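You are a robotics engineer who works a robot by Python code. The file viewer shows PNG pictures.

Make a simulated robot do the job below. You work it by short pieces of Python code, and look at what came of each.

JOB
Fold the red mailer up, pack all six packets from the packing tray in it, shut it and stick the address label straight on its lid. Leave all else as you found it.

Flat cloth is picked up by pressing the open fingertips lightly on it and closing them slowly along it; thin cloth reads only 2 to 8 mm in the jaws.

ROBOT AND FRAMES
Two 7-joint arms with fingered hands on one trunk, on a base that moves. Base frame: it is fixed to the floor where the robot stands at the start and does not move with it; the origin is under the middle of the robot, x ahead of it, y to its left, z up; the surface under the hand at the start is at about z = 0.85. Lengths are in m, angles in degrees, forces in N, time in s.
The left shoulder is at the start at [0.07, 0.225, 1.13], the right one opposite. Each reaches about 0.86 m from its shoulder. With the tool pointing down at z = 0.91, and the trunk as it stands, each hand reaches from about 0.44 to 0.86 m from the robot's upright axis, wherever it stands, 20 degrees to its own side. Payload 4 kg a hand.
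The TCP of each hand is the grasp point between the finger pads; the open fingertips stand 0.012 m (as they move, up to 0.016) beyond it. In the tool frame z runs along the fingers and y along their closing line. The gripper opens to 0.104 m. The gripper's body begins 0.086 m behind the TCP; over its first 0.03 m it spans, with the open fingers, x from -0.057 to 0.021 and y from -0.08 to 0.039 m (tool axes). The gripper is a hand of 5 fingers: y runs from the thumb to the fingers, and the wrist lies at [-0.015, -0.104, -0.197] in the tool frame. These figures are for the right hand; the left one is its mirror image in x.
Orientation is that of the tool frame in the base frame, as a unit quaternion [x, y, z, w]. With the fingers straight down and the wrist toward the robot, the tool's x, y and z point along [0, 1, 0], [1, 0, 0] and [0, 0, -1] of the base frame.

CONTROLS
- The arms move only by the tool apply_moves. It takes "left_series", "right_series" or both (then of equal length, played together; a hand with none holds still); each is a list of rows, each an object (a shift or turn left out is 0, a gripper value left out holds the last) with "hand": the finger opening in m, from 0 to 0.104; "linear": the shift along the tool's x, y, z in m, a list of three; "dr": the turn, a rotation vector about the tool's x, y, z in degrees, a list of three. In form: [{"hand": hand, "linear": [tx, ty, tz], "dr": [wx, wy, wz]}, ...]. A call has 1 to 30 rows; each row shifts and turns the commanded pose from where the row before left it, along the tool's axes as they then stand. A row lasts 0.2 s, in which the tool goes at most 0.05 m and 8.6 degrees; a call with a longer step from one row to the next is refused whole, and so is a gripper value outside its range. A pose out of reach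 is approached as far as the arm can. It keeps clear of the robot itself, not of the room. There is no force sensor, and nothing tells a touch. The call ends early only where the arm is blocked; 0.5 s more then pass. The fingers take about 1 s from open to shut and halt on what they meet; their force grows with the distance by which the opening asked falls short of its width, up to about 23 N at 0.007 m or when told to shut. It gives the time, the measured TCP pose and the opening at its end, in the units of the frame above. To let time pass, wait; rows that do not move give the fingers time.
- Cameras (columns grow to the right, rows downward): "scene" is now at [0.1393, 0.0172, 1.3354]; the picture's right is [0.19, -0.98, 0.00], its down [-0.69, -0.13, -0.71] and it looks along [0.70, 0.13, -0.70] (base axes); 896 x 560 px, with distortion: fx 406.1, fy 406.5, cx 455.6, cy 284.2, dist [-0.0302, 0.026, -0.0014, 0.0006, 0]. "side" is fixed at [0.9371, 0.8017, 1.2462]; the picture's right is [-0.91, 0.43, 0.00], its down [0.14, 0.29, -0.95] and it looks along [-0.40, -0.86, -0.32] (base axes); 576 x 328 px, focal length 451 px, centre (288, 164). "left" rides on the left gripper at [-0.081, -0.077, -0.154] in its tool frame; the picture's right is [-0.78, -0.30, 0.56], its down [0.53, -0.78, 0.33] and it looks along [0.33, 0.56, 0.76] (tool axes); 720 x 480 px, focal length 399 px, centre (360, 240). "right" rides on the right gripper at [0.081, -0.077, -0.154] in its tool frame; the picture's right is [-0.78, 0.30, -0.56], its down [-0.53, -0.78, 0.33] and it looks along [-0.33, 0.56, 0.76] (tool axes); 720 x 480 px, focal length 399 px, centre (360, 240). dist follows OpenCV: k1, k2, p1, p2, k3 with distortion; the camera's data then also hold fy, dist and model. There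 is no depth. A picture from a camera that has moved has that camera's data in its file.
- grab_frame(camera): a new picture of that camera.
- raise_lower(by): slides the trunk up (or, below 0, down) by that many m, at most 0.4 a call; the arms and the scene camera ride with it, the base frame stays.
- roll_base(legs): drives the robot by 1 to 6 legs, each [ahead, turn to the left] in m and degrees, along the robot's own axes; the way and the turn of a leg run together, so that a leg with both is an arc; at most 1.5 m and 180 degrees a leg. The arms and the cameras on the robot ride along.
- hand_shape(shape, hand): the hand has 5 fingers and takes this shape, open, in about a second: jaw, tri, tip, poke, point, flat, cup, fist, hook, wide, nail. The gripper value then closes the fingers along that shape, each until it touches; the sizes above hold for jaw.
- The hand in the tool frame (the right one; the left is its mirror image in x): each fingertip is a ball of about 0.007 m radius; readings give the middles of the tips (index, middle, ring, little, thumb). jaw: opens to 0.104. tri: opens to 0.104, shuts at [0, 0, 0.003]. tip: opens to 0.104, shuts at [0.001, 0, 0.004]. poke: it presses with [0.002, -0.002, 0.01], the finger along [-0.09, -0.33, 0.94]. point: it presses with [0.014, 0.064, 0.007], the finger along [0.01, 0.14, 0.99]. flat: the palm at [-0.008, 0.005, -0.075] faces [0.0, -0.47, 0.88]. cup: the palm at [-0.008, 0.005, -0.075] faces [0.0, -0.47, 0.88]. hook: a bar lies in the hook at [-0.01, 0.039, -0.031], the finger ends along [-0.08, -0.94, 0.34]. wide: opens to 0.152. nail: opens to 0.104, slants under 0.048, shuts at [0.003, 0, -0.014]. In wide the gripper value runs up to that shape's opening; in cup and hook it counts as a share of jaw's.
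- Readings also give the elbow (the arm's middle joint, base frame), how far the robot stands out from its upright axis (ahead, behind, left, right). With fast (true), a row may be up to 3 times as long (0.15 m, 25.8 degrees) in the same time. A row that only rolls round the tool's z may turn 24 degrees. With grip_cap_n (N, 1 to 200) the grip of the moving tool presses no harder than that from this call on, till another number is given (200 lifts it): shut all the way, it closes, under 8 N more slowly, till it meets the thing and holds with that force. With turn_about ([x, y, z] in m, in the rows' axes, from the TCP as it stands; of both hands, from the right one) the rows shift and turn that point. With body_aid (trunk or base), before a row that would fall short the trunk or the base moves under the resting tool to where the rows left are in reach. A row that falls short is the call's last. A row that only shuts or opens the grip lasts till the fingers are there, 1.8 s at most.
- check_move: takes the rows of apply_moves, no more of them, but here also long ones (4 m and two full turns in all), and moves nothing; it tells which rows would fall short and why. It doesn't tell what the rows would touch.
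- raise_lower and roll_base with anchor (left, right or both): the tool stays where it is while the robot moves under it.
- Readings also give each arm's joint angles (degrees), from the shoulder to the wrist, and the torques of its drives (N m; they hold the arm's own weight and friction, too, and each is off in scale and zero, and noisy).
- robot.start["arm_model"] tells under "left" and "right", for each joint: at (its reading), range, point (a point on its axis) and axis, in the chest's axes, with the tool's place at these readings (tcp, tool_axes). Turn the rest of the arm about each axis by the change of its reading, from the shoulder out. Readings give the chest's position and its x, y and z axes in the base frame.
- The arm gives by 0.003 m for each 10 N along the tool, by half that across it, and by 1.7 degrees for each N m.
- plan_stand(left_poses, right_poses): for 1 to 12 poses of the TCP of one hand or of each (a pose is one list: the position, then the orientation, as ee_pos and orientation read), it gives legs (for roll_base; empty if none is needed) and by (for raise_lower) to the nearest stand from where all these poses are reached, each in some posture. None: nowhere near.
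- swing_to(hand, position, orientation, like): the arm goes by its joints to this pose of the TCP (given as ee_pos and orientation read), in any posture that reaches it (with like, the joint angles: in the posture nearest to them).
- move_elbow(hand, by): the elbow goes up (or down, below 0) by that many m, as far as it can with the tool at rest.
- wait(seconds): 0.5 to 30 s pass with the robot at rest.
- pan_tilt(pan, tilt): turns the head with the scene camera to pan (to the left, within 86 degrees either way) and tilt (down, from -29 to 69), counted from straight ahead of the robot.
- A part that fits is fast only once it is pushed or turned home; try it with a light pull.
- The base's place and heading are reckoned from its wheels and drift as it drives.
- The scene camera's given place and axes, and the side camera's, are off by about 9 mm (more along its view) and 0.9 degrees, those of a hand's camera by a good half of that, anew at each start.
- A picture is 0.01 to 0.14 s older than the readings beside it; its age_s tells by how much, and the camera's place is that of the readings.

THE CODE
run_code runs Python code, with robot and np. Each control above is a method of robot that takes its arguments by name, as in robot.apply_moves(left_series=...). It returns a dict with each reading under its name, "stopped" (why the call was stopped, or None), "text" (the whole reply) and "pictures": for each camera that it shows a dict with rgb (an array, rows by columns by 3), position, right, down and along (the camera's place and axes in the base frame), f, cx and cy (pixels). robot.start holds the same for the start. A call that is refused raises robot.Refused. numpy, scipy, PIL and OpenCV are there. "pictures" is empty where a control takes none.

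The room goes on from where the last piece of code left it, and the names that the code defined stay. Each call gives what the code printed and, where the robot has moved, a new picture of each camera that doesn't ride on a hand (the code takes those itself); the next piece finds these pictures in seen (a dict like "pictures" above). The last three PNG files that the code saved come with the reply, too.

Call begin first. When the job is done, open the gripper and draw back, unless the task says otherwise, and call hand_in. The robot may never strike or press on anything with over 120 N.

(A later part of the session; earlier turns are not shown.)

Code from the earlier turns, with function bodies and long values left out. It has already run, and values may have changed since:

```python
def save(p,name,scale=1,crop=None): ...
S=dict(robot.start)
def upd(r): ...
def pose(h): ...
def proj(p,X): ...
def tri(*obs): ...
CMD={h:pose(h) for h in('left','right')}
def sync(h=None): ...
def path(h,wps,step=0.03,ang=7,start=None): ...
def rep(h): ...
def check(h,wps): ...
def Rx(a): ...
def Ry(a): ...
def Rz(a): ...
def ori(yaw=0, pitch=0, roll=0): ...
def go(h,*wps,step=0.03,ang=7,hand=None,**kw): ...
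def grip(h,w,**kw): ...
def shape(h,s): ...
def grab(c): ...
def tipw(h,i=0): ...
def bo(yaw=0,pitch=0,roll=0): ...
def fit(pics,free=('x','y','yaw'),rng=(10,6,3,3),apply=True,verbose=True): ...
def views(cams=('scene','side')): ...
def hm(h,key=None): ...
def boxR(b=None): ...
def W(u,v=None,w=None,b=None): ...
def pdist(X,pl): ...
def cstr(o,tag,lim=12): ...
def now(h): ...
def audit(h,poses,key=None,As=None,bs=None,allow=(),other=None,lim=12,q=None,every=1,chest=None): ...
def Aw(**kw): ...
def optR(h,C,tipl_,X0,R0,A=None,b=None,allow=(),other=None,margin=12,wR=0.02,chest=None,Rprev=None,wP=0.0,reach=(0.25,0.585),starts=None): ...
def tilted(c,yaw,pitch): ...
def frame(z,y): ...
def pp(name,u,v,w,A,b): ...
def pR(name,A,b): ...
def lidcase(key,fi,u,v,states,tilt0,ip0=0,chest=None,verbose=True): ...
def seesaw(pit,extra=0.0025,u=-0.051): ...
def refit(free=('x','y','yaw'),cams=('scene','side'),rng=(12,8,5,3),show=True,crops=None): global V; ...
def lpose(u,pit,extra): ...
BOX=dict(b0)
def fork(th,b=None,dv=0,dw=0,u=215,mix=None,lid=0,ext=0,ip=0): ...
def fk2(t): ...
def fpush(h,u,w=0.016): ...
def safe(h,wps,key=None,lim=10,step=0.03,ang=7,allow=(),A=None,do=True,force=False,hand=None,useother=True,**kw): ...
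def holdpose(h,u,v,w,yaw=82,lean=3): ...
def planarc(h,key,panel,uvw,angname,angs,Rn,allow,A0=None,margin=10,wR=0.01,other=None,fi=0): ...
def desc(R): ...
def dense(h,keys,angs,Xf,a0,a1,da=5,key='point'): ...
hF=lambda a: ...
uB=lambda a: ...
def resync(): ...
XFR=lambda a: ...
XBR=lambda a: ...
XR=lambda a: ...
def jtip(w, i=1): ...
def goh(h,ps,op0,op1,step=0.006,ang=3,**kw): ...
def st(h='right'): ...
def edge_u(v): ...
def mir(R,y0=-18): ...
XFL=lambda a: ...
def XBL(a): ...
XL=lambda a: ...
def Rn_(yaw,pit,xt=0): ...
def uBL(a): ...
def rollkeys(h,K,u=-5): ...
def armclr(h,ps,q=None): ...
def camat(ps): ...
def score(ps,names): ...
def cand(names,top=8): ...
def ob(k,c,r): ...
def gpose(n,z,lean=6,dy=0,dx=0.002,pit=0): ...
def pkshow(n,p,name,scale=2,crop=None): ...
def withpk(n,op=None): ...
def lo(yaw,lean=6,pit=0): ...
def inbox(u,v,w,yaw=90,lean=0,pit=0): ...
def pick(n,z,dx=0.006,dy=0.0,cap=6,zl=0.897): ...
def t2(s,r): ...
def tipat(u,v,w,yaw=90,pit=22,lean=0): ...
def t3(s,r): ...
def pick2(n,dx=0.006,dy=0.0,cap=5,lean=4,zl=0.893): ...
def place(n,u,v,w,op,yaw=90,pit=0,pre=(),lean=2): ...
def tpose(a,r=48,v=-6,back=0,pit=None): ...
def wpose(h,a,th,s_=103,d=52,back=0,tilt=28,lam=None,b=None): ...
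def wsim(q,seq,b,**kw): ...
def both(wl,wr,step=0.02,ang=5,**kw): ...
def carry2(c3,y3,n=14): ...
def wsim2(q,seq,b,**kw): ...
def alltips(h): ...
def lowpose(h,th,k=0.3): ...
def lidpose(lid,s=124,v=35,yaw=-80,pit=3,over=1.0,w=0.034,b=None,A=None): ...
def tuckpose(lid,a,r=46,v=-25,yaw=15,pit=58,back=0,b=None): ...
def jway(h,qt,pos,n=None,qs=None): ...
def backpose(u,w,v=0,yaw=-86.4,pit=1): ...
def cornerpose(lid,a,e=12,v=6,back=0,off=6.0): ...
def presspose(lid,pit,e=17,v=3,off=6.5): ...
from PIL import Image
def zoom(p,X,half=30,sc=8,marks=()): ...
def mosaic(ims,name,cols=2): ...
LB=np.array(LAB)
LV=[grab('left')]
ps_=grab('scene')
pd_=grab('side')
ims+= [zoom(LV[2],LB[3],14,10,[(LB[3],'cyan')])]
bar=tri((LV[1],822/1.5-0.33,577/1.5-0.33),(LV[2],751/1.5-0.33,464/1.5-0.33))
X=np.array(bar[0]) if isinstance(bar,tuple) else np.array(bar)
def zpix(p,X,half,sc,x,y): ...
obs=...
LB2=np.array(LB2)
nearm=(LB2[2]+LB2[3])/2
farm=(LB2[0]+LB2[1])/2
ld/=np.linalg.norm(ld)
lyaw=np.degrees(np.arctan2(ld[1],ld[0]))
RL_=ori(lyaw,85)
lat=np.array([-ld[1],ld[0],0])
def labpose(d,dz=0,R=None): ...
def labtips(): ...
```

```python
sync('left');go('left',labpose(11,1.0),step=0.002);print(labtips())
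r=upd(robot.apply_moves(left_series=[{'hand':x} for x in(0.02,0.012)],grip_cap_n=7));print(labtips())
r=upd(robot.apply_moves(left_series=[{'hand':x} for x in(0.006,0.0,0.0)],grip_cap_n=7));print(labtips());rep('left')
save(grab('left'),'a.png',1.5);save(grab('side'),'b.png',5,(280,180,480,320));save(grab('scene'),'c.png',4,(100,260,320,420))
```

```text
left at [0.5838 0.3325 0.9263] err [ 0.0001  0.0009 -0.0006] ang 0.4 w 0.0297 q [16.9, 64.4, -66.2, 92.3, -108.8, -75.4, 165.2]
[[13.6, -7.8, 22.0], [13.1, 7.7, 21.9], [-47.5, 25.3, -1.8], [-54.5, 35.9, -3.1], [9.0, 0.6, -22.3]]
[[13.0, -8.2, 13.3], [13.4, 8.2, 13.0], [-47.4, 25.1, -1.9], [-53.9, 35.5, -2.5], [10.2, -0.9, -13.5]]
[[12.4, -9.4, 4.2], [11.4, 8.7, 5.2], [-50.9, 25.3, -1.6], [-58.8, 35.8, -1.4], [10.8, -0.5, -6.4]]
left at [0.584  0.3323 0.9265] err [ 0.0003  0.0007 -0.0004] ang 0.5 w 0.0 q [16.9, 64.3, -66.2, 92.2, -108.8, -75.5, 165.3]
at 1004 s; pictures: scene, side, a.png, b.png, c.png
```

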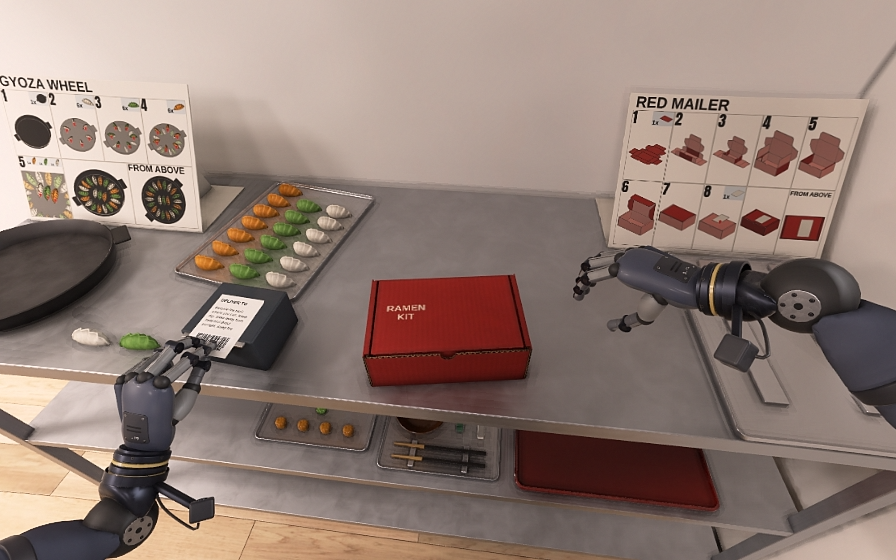

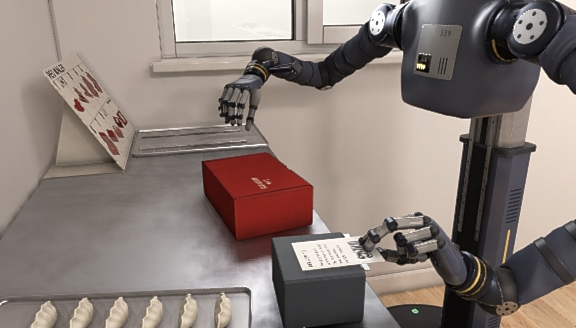

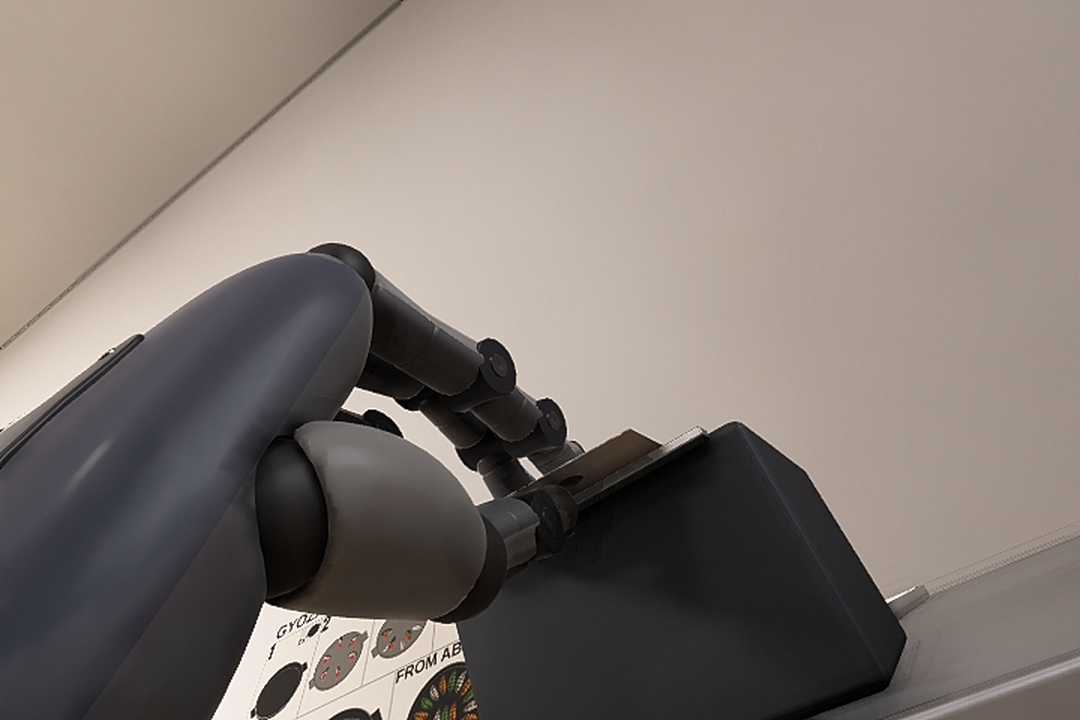

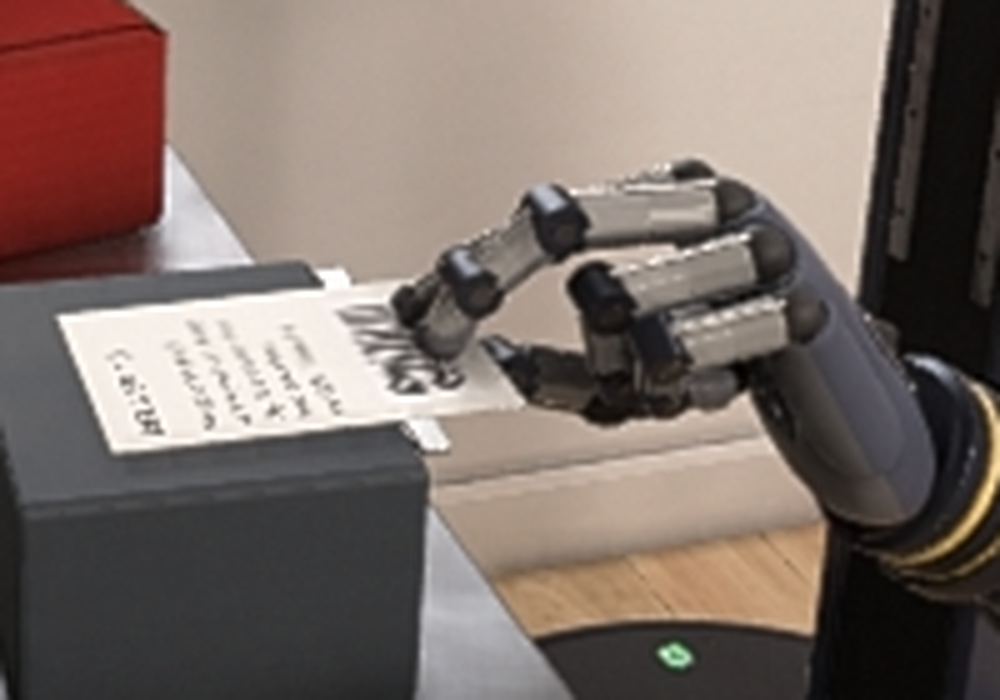

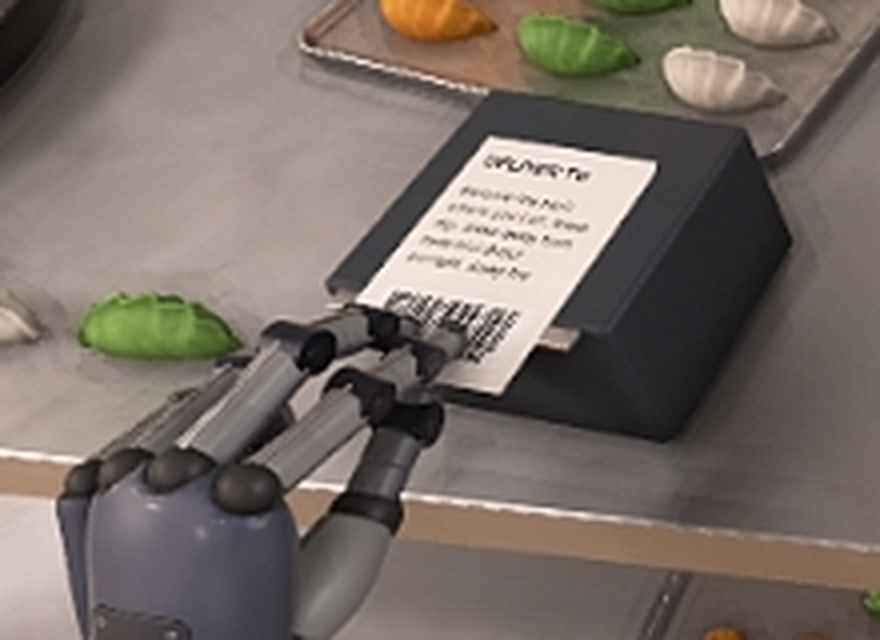

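```python
p,R=CMD['left']
go('left',(p+[0,0,0.004],R),step=0.001);go('left',(p+[0,0,0.025]-ld*0.004,R),step=0.003);print(labtips())
save(grab('left'),'a.png',1.5);save(grab('side'),'b.png',5,(280,180,480,320));save(grab('scene'),'c.png',4,(100,260,320,420))
```

```text
left at [0.5837 0.3318 0.9309] err [-0.      0.0002  0.    ] ang 0.5 w 0.0 q [16.9, 65.0, -66.0, 93.2, -108.4, -75.1, 165.0]
left at [0.5807 0.3332 0.9522] err [0.0008 0.0005 0.0003] ang 0.5 w 0.0 q [16.7, 68.1, -65.1, 97.5, -106.8, -74.2, 163.6]
[[8.2, -7.8, 29.6], [7.9, 8.7, 30.9], [-60.1, 25.0, 27.0], [-66.9, 37.0, 26.7], [7.4, -0.5, 19.3]]
at 1007 s; pictures: scene, side, a.png, b.png, c.png
```

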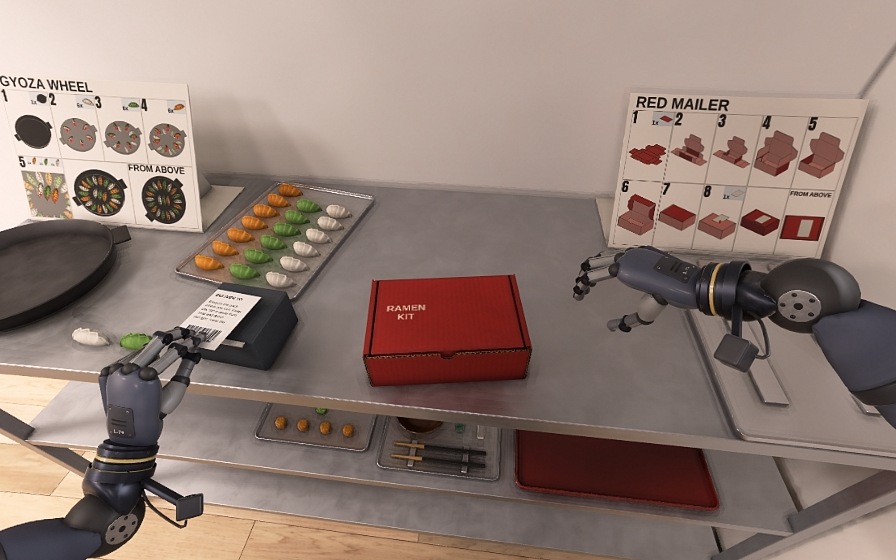

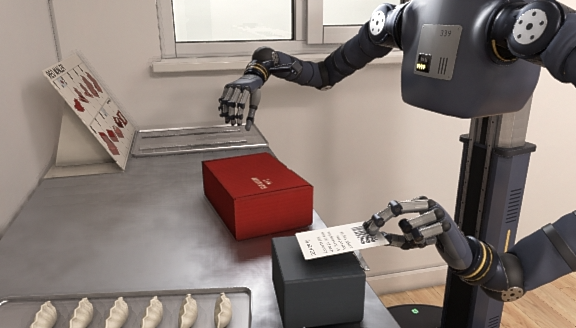

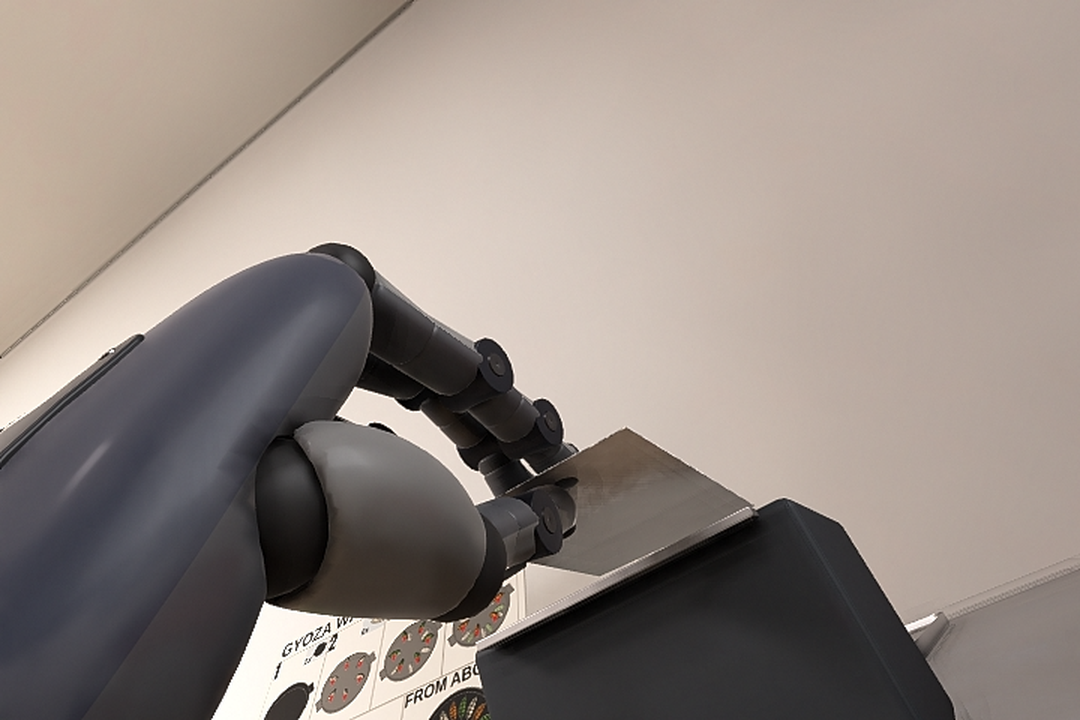

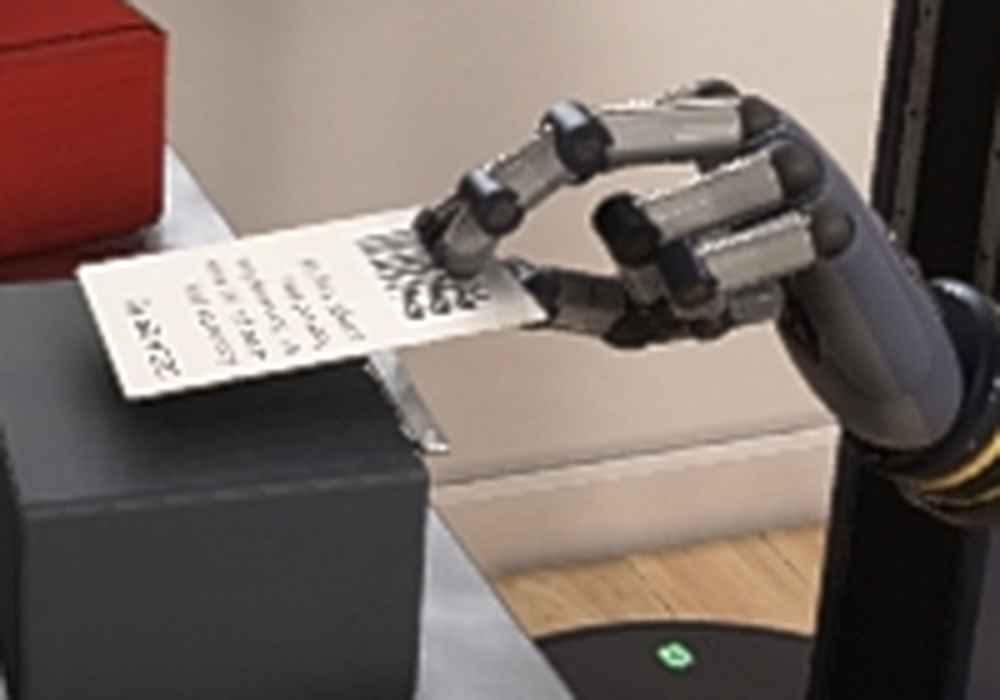

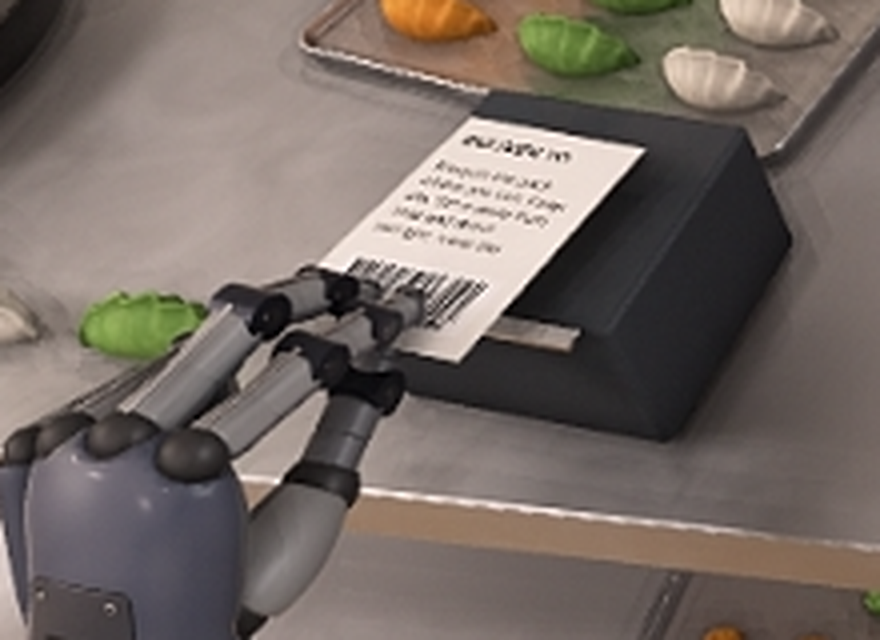

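```python
p,R=CMD['left']
Rb=bo(0,83)
wps=[(p+[0,0,0.035],R),(np.array([0.59,0.2,0.99]),ori(-8,84)),(W(-0.05,0.0,0.14),Rb)]
q=audit('left',path('left',wps,0.03,7,start=CMD['left'])+[(W(-0.05,0,0.11),bo(0,75))],None,other=now('right')[:2],lim=30,every=3)
t=check('left',wps+[(W(-0.05,0,0.11),bo(0,75))]);print(t[:100])
if t.startswith('every'):
    go('left',wps[0],step=0.007);go('left',*wps[1:],step=0.012,ang=2)
st('left')
save(grab('left'),'a.png',1.5);save(grab('side'),'b.png',4,(180,100,430,280));save(grab('right'),'c.png',1.5)
```

```text
0 [0.58  0.333 0.969]  [  17   70  -64  101 -105  -73  162] printer/thbP:15
3 [0.584 0.28  0.988]  [  18   67  -63  109 -100  -69  148] printer/thbP:25
6 [0.59 0.2  0.99]  [ 18  54 -63 114 -95 -66 128] 
9 [0.585 0.118 0.99 ]  [ 19  40 -65 113 -93 -66 112] 
12 [0.581 0.037 0.99 ]  [ 20  25 -68 108 -94 -68 101] 
15 [ 0.578 -0.018  0.96 ]  [ 18  14 -68 103 -89 -68  92] lid/thbP:8 tuck/thbP:8 F/thbP:9
every row is in reach
left fingertips at the last pose, as now bent (base frame): [[0.58, -0.026, 0.
left at [0.5802 0.3317 0.9894] err [ 0.0003 -0.001   0.0025] ang 0.5 w 0.0 q [17.3, 72.6, -63.3, 104.0, -103.7, -71.7, 161.7]
left at [ 0.5772 -0.0165  0.9923] err [-0.0006  0.0011  0.0023] ang 0.4 w 0.0 q [20.5, 14.8, -69.7, 102.9, -95.7, -69.8, 95.5]
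TCP [-50.7   1.1 142.3] err [-0.7  1.1  2.3] w 0.0000 [[-47.0, -6.5, 145.2], [-46.8, 8.9, 148.0], [-48.2, 0.8, 135.0]]
at 1016 s; pictures: scene, side, a.png, b.png, c.png
```

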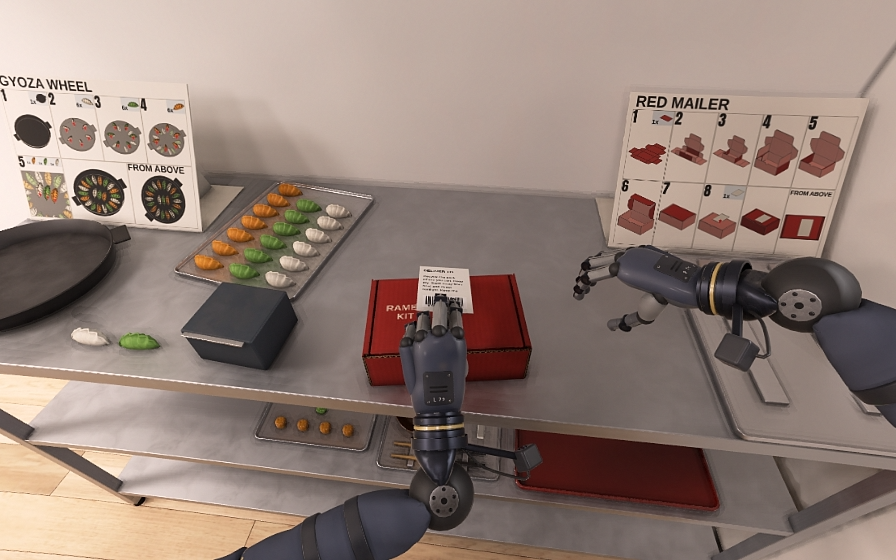

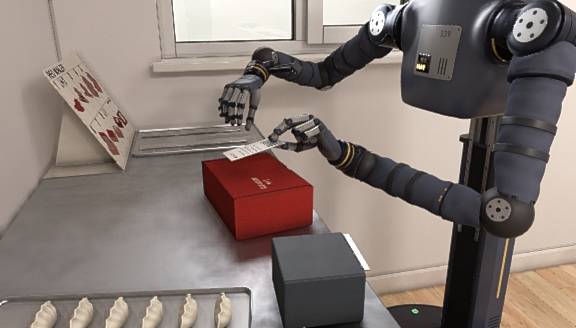

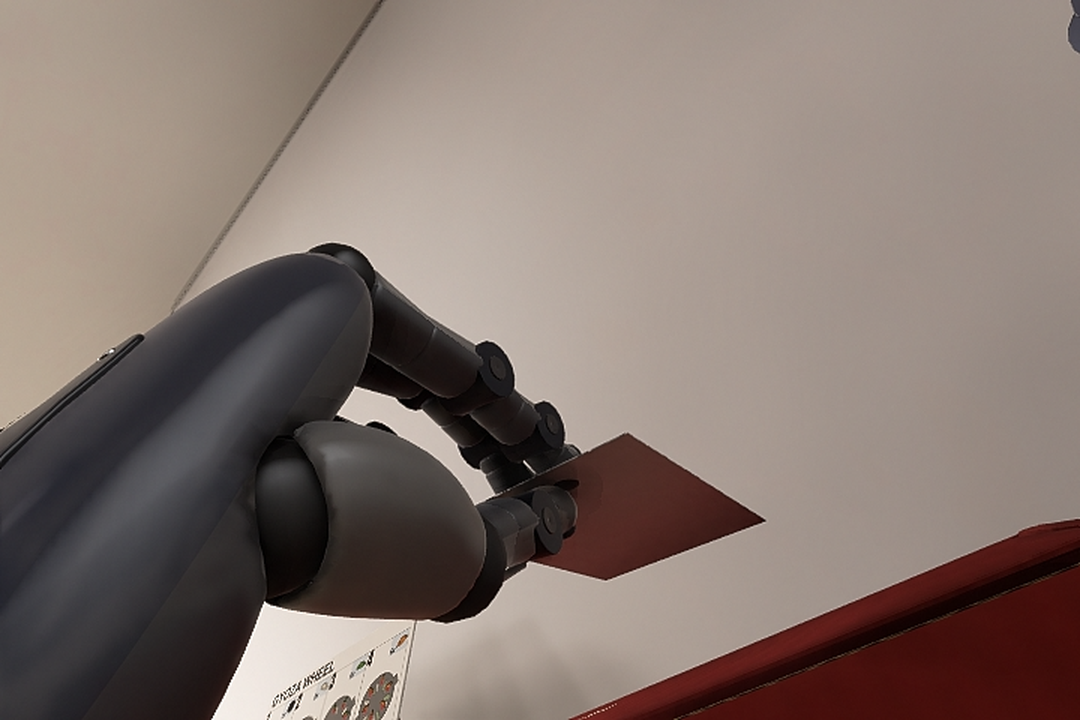

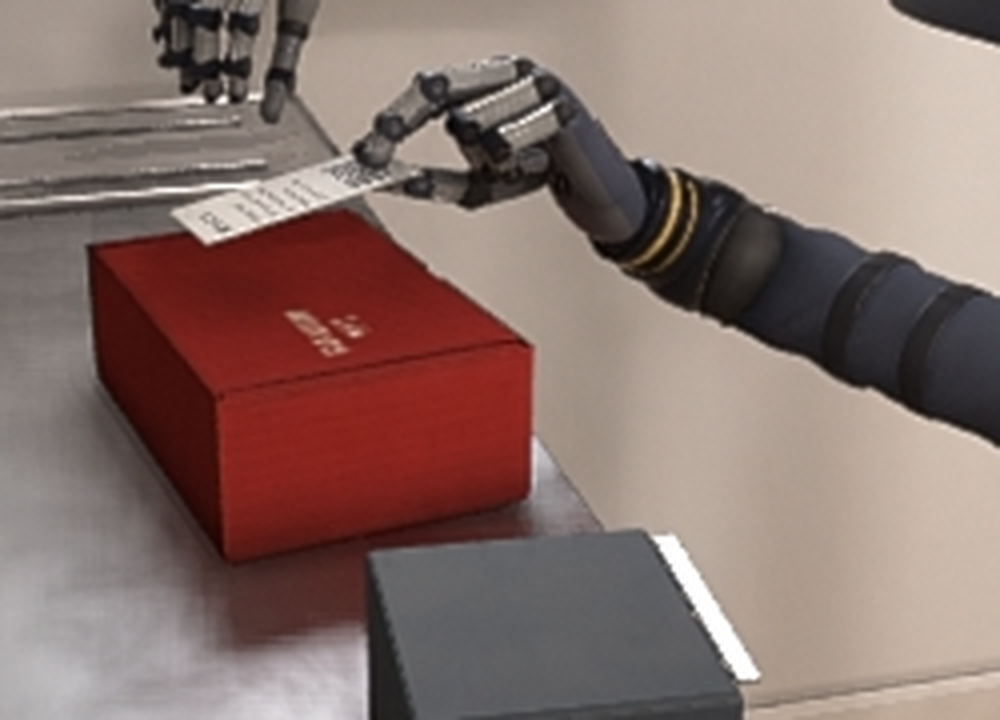

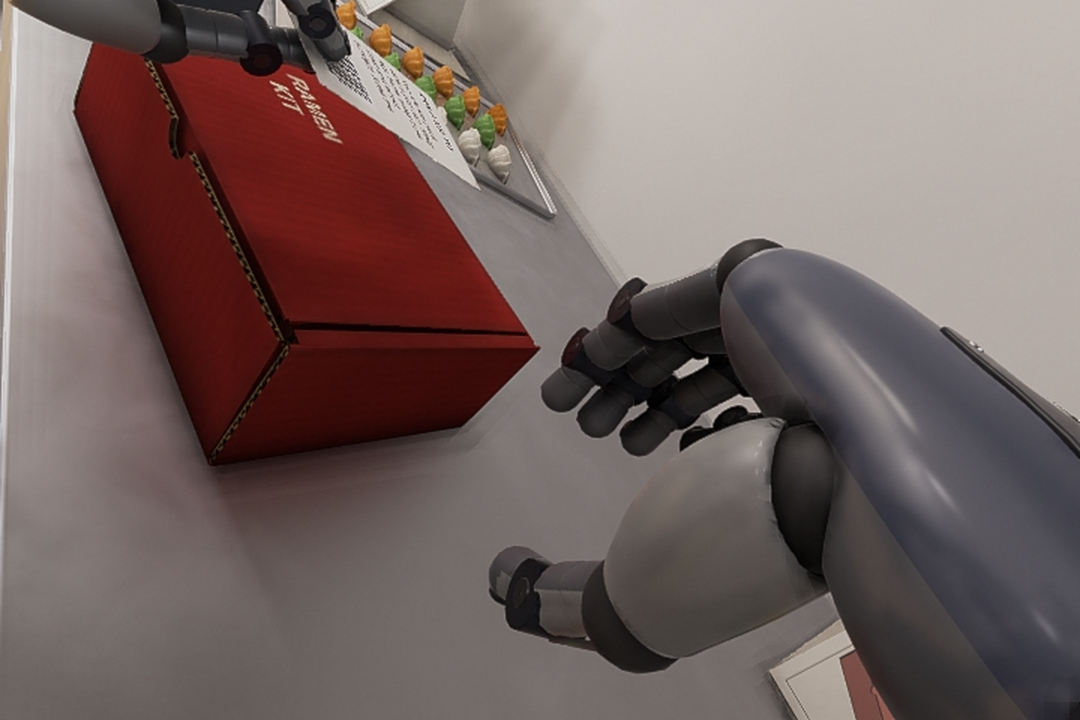

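```python
shape('right','tip');grip('right',0.036);sync('right');print(S['right_fingertips'])
TRt=np.array(S['right_fingertips'])
def pinpose(u,v,w,yaw=90,pit=0):
    R=bo(yaw,pit);t=(TRt[0]+TRt[4])/2
    return (W(u/1000,v/1000,w/1000)-R@t,R)
wps=[(W(0.0,-0.19,0.17),bo(70,15)),pinpose(55,-40,165,88,5),pinpose(55,0,160)]
safe('right',wps,None,lim=15,step=0.025,ang=6);st('right');print(S['right_elbow'])
save(grab('right'),'c.png',1.5)
```

```text
right w 0.0337
[[0.0008, 0.0222, 0.0033], [-0.0086, -0.0044, -0.048], [-0.0247, -0.008, -0.0564], [-0.0357, -0.0084, -0.0624], [0.0001, -0.0229, 0.0033]]
right clear:  
right at [ 0.6838 -0.0216  1.012 ] err [ 0.0005 -0.0024 -0.0013] ang 0.2 w 0.0351 q [70.2, 13.3, -47.2, 64.6, 82.0, -88.1, -47.0]
TCP [ 56.  -2. 162.] err [ 0.6 -2.4 -1.3] w 0.0351 [[55.8, 23.0, 156.8], [65.2, -5.4, 208.8], [56.2, -28.0, 159.4]]
[0.4517, -0.2832, 1.1018]
at 1022 s; pictures: scene, side, c.png
```

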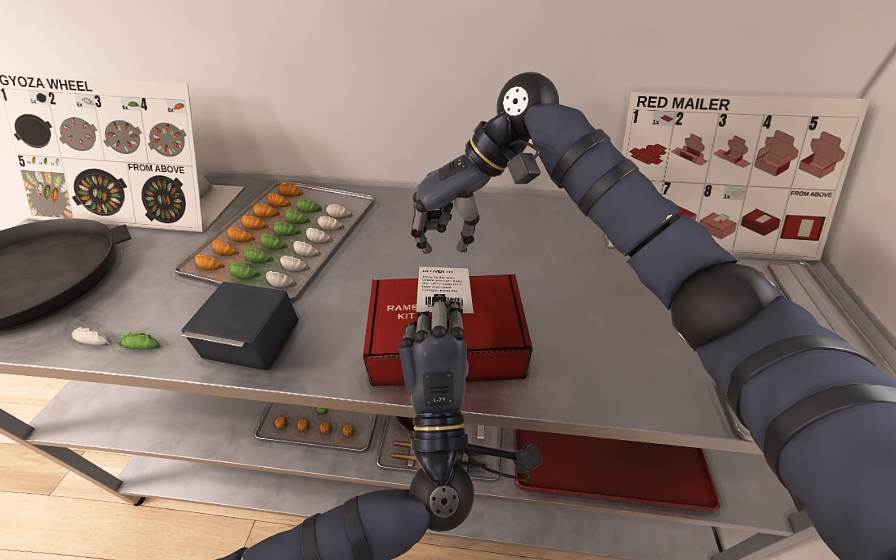

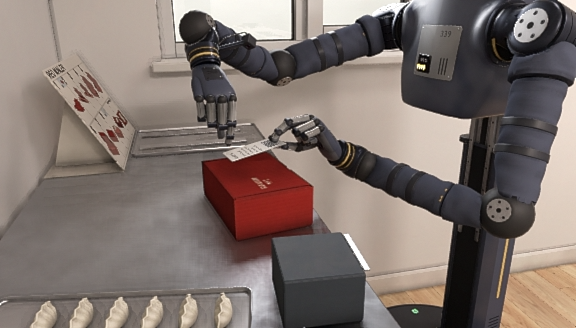

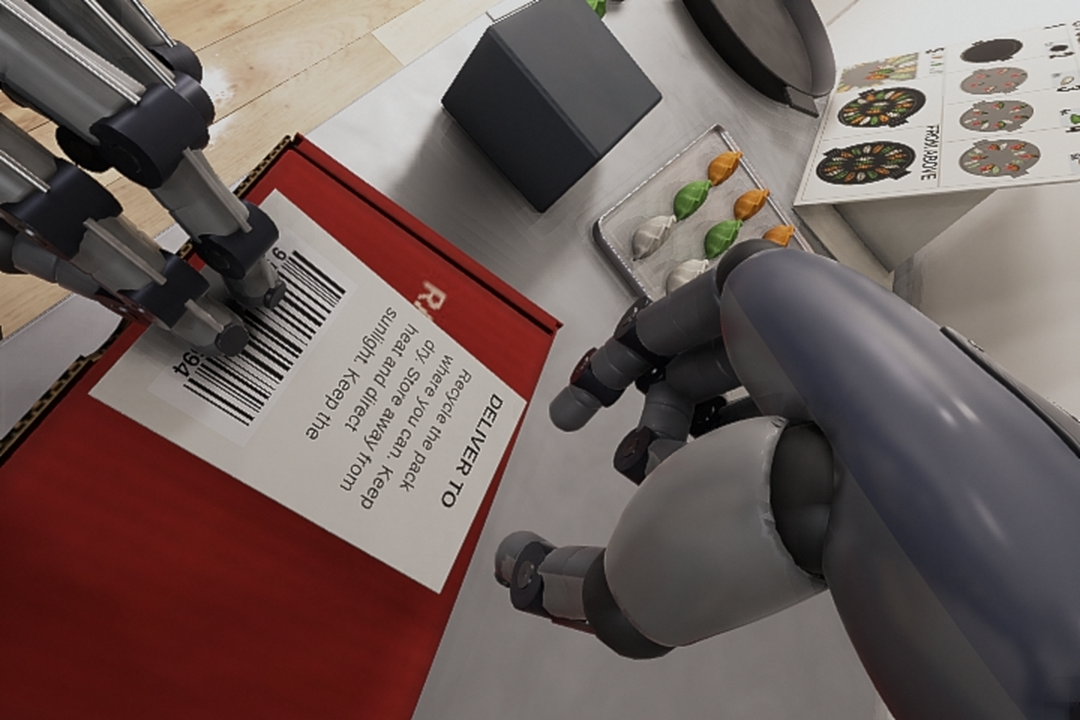

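```python
from scipy.optimize import least_squares
from scipy.ndimage import map_coordinates,gaussian_filter
LL,LW=115.7,76.6
CN=np.array([[LL/2,-LW/2,0],[LL/2,LW/2,0],[-LL/2,LW/2,0],[-LL/2,-LW/2,0]]) # farR farL nearL nearR
def labR(x): return Rz(x[3])@Ry(x[4])@Rx(x[5])
def labW(x,P): return BOX['c']+(np.atleast_2d(P)@labR(x).T+x[:3])@boxR().T/1000
def labfit(Vs,x0,rng=(6,4,2.5),fix=(),wts=None):
    x=np.array(x0,float);free=[i for i in range(6) if i not in fix]
    ts=np.linspace(0.06,0.94,16)
    E=np.concatenate([CN[i]+np.outer(ts,CN[(i+1)%4]-CN[i]) for i in range(4)]);Tn=np.concatenate([np.tile((CN[(i+1)%4]-CN[i])*0.01,(16,1)) for i in range(4)])
    for rg in rng:
        ob=[]
        for p in Vs:
            im=p['rgb'].astype(float);uv=proj(p,labW(x,E));t=proj(p,labW(x,E+Tn))-uv;t/=np.linalg.norm(t,axis=1)[:,None];n=np.c_[t[:,1],-t[:,0]]
            c=proj(p,labW(x,[0,0,0]))[0];n*=np.sign(((uv-c)*n).sum(1))[:,None]
            s=np.arange(-rg-1,rg+1.01,0.25);I=[];U=[];N=[]
            for k in range(len(E)):
                q=uv[k]+s[:,None]*n[k]
                if q.min()<1 or q[:,0].max()>im.shape[1]-2 or q[:,1].max()>im.shape[0]-2: continue
                col=np.stack([map_coordinates(im[...,ch],[q[:,1],q[:,0]],order=1) for ch in range(3)],1)
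                g=col[:,1]+col[:,2];dg=g[:-8]-g[8:];j=dg.argmax()
                if dg[j]<110 or j in(0,len(dg)-1): continue
                out=col[j+8];ins=col[j]
                if not(out[0]>1.6*out[1] and ins[1]>0.8*ins[0] and ins[1]>110): continue
                mid=(g[j]+g[j+8])/2;seg=g[j:j+9];m=np.argmax(seg<mid);sp=s[j+m-1]+0.25*(seg[m-1]-mid)/(seg[m-1]-seg[m])
                I.append(k);U.append(uv[k]+sp*n[k]);N.append(n[k])
            if I: ob.append((p,np.array(I),np.array(U),np.array(N)))
        def f(y):
            z=x.copy();z[free]=y;return np.concatenate([((proj(p,labW(z,E[I]))-U)*N).sum(1) for p,I,U,N in ob]+[(z-x)*0.02])
        r=least_squares(f,x[free],loss='soft_l1',f_scale=0.5);x[free]=r.x
    print('label n',[len(o[1]) for o in ob],'med %.2f'%np.median(np.abs(r.fun[:-6])),'u,v,w,yaw,pitch,roll',x.round(2));print('  corners',(CN@labR(x).T+x[:3]).round(1).tolist())
    return x
def labshow(p,x,name,sc,crop=None):
    from PIL import ImageDraw
    crop=crop or (0,0,p['rgb'].shape[1],p['rgb'].shape[0]);im=Image.fromarray(p['rgb']).crop(crop);im=im.resize((int(im.size[0]*sc),int(im.size[1]*sc)),Image.BICUBIC)
    d=ImageDraw.Draw(im);uv=(proj(p,labW(x,CN))-crop[:2]+0.5)*sc;d.line([tuple(q) for q in list(uv)+[uv[0]]],fill='cyan')
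    Lc=np.array([W(a/1000,b/1000,0.081) for a,b in((75.8,-107),(75.8,107),(-73.2,107),(-73.2,-107))]);uv=(proj(p,Lc)-crop[:2]+0.5)*sc;d.line([tuple(q) for q in list(uv)+[uv[0]]],fill='yellow')
    im.save(name)
V=views(('scene','side','right','left'))
pk=np.array([(440,594),(527,403),(275,188),(89,394)])/1.5-0.33
r=least_squares(lambda x:(proj(V[2],labW(x,CN))-pk).ravel(),[0,0,128,0,12,0]);print(r.x.round(1),np.abs(r.fun).max())
LX=labfit(V[:3],r.x)
labshow(V[2],LX,'a.png',1.5);labshow(V[0],LX,'b.png',5,(350,240,550,400));labshow(V[3],LX,'c.png',1.5)
```

```text
[ -2.1   0.9 131.9  -0.6  11.3   4.7] 0.21084906411807225
label n [29, 19, 51] med 0.18 u,v,w,yaw,pitch,roll [ -2.49   0.64 132.6   -0.56  11.3    5.06]
  corners [[53.2, -38.0, 117.9], [55.3, 38.2, 124.6], [-58.2, 39.3, 147.2], [-60.3, -36.9, 140.6]]
at 1022 s; pictures: a.png, b.png, c.png
```

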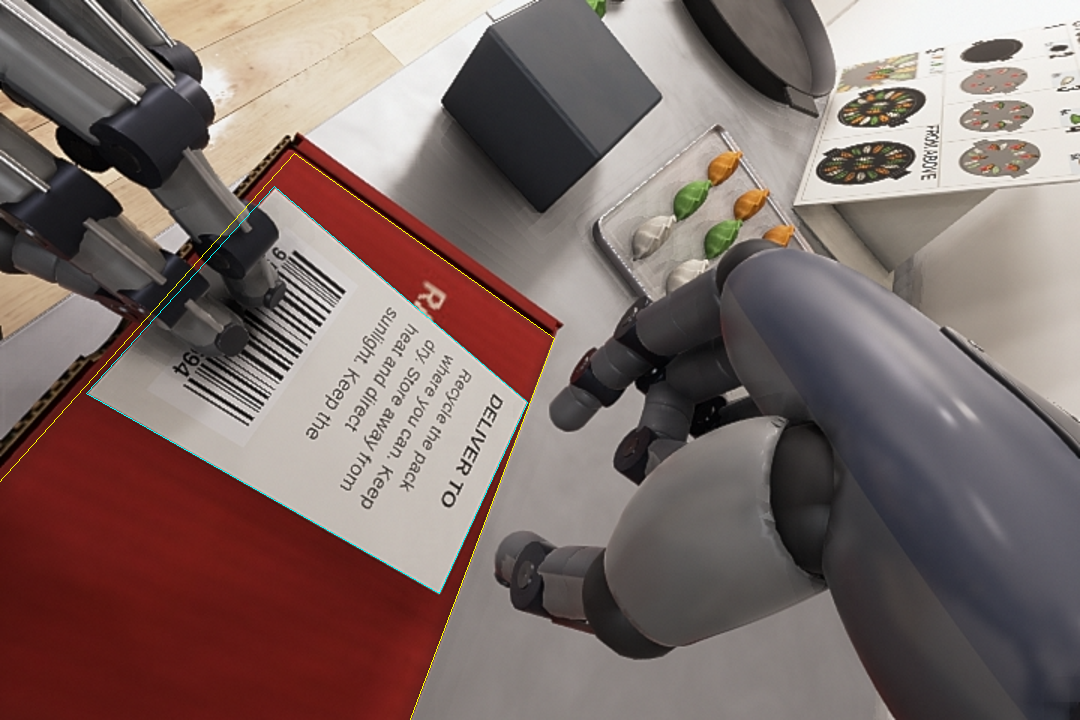

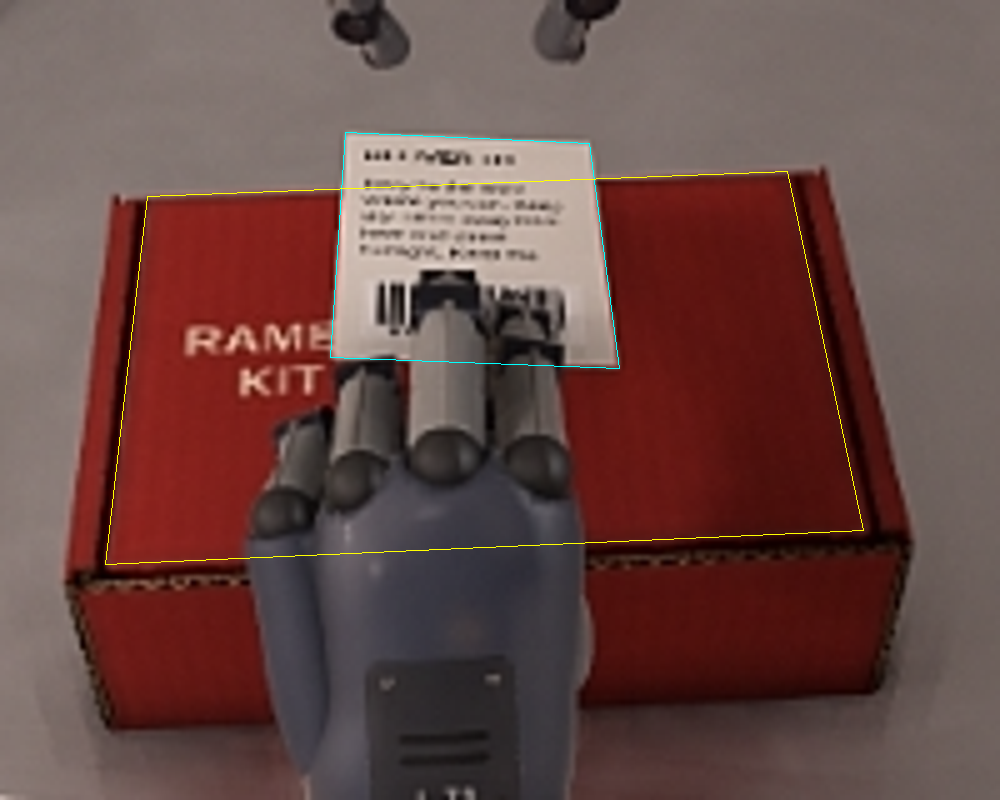

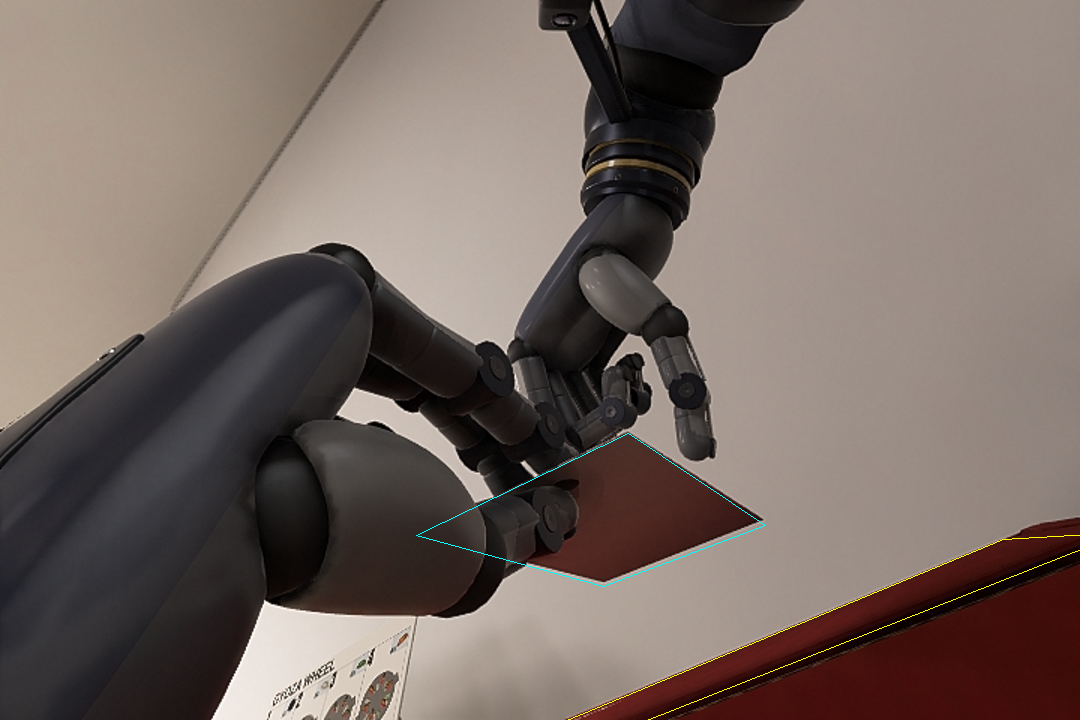

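```python
def labtarget(far_u,far_w,pitch,v=0,yaw=0):
    x=np.array([0,0,0,yaw,pitch,0.]);x[:3]=np.array([far_u,v,far_w])-labR(x)@np.array([LL/2,0,0]);return x
def handfor(xt,xn):
    p,R=pose('left');Rn=boxR()@labR(xn);Rt=boxR()@labR(xt);cn=labW(xn,[0,0,0])[0];ct=labW(xt,[0,0,0])[0]
    Q=Rt@Rn.T;return (ct+Q@(p-cn),Q@R)
sync('left')
xt=labtarget(58.5,87.5,16);ps=handfor(xt,LX);print(desc(ps[1]))
audit('left',[ps,handfor(labtarget(58.5,81.3,16),LX)],None,other=now('right')[:2],lim=25)
go('left',(CMD['left'][0],ps[1]),step=0.004,ang=1.2) if False else None
go('left',ps,step=0.003,ang=1.0);st('left')
V=views(('scene','side','right','left'));fit(V,('x','y','yaw'),rng=(5,3))
LX=labfit(V[:3],xt,rng=(9,6,4,2.5))
labshow(V[2],LX,'a.png',1.5);labshow(V[0],LX,'b.png',5,(350,240,550,400));labshow(V[3],LX,'c.png',1.5)
```

```text
yaw 2 pitch 78 xtilt -5
0 [ 0.583 -0.018  0.967]  [ 19  12 -68 100 -93 -72  98] lid/thbP:12 tuck/thbP:12 F/thbP:12
1 [ 0.583 -0.018  0.961]  [ 18  12 -69  99 -93 -72  99] lid/thbP:6 tuck/thbP:6 F/thbP:7
left at [ 0.5844 -0.0176  0.9678] err [0.0012 0.     0.0007] ang 0.3 w 0.0 q [18.6, 11.9, -68.3, 99.8, -93.2, -71.6, 98.0]
TCP [-43.4   0.1 117.8] err [1.2 0.1 0.7] w 0.0000 [[-39.3, -7.1, 121.0], [-38.5, 9.8, 122.4], [-41.6, -0.7, 110.3]]
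fit n [164, 208, 84, 152] med 0.51 c [ 0.6277 -0.0188  0.85  ] yaw -1.02 {}
label n [52, 38, 46] med 0.25 u,v,w,yaw,pitch,roll [  3.08  -0.02 105.02  -1.43  16.07   0.72]
  corners [[57.6, -39.7, 88.5], [59.7, 36.9, 89.5], [-51.4, 39.6, 121.5], [-53.6, -36.9, 120.6]]
at 1024 s; pictures: scene, side, a.png, b.png, c.png
```

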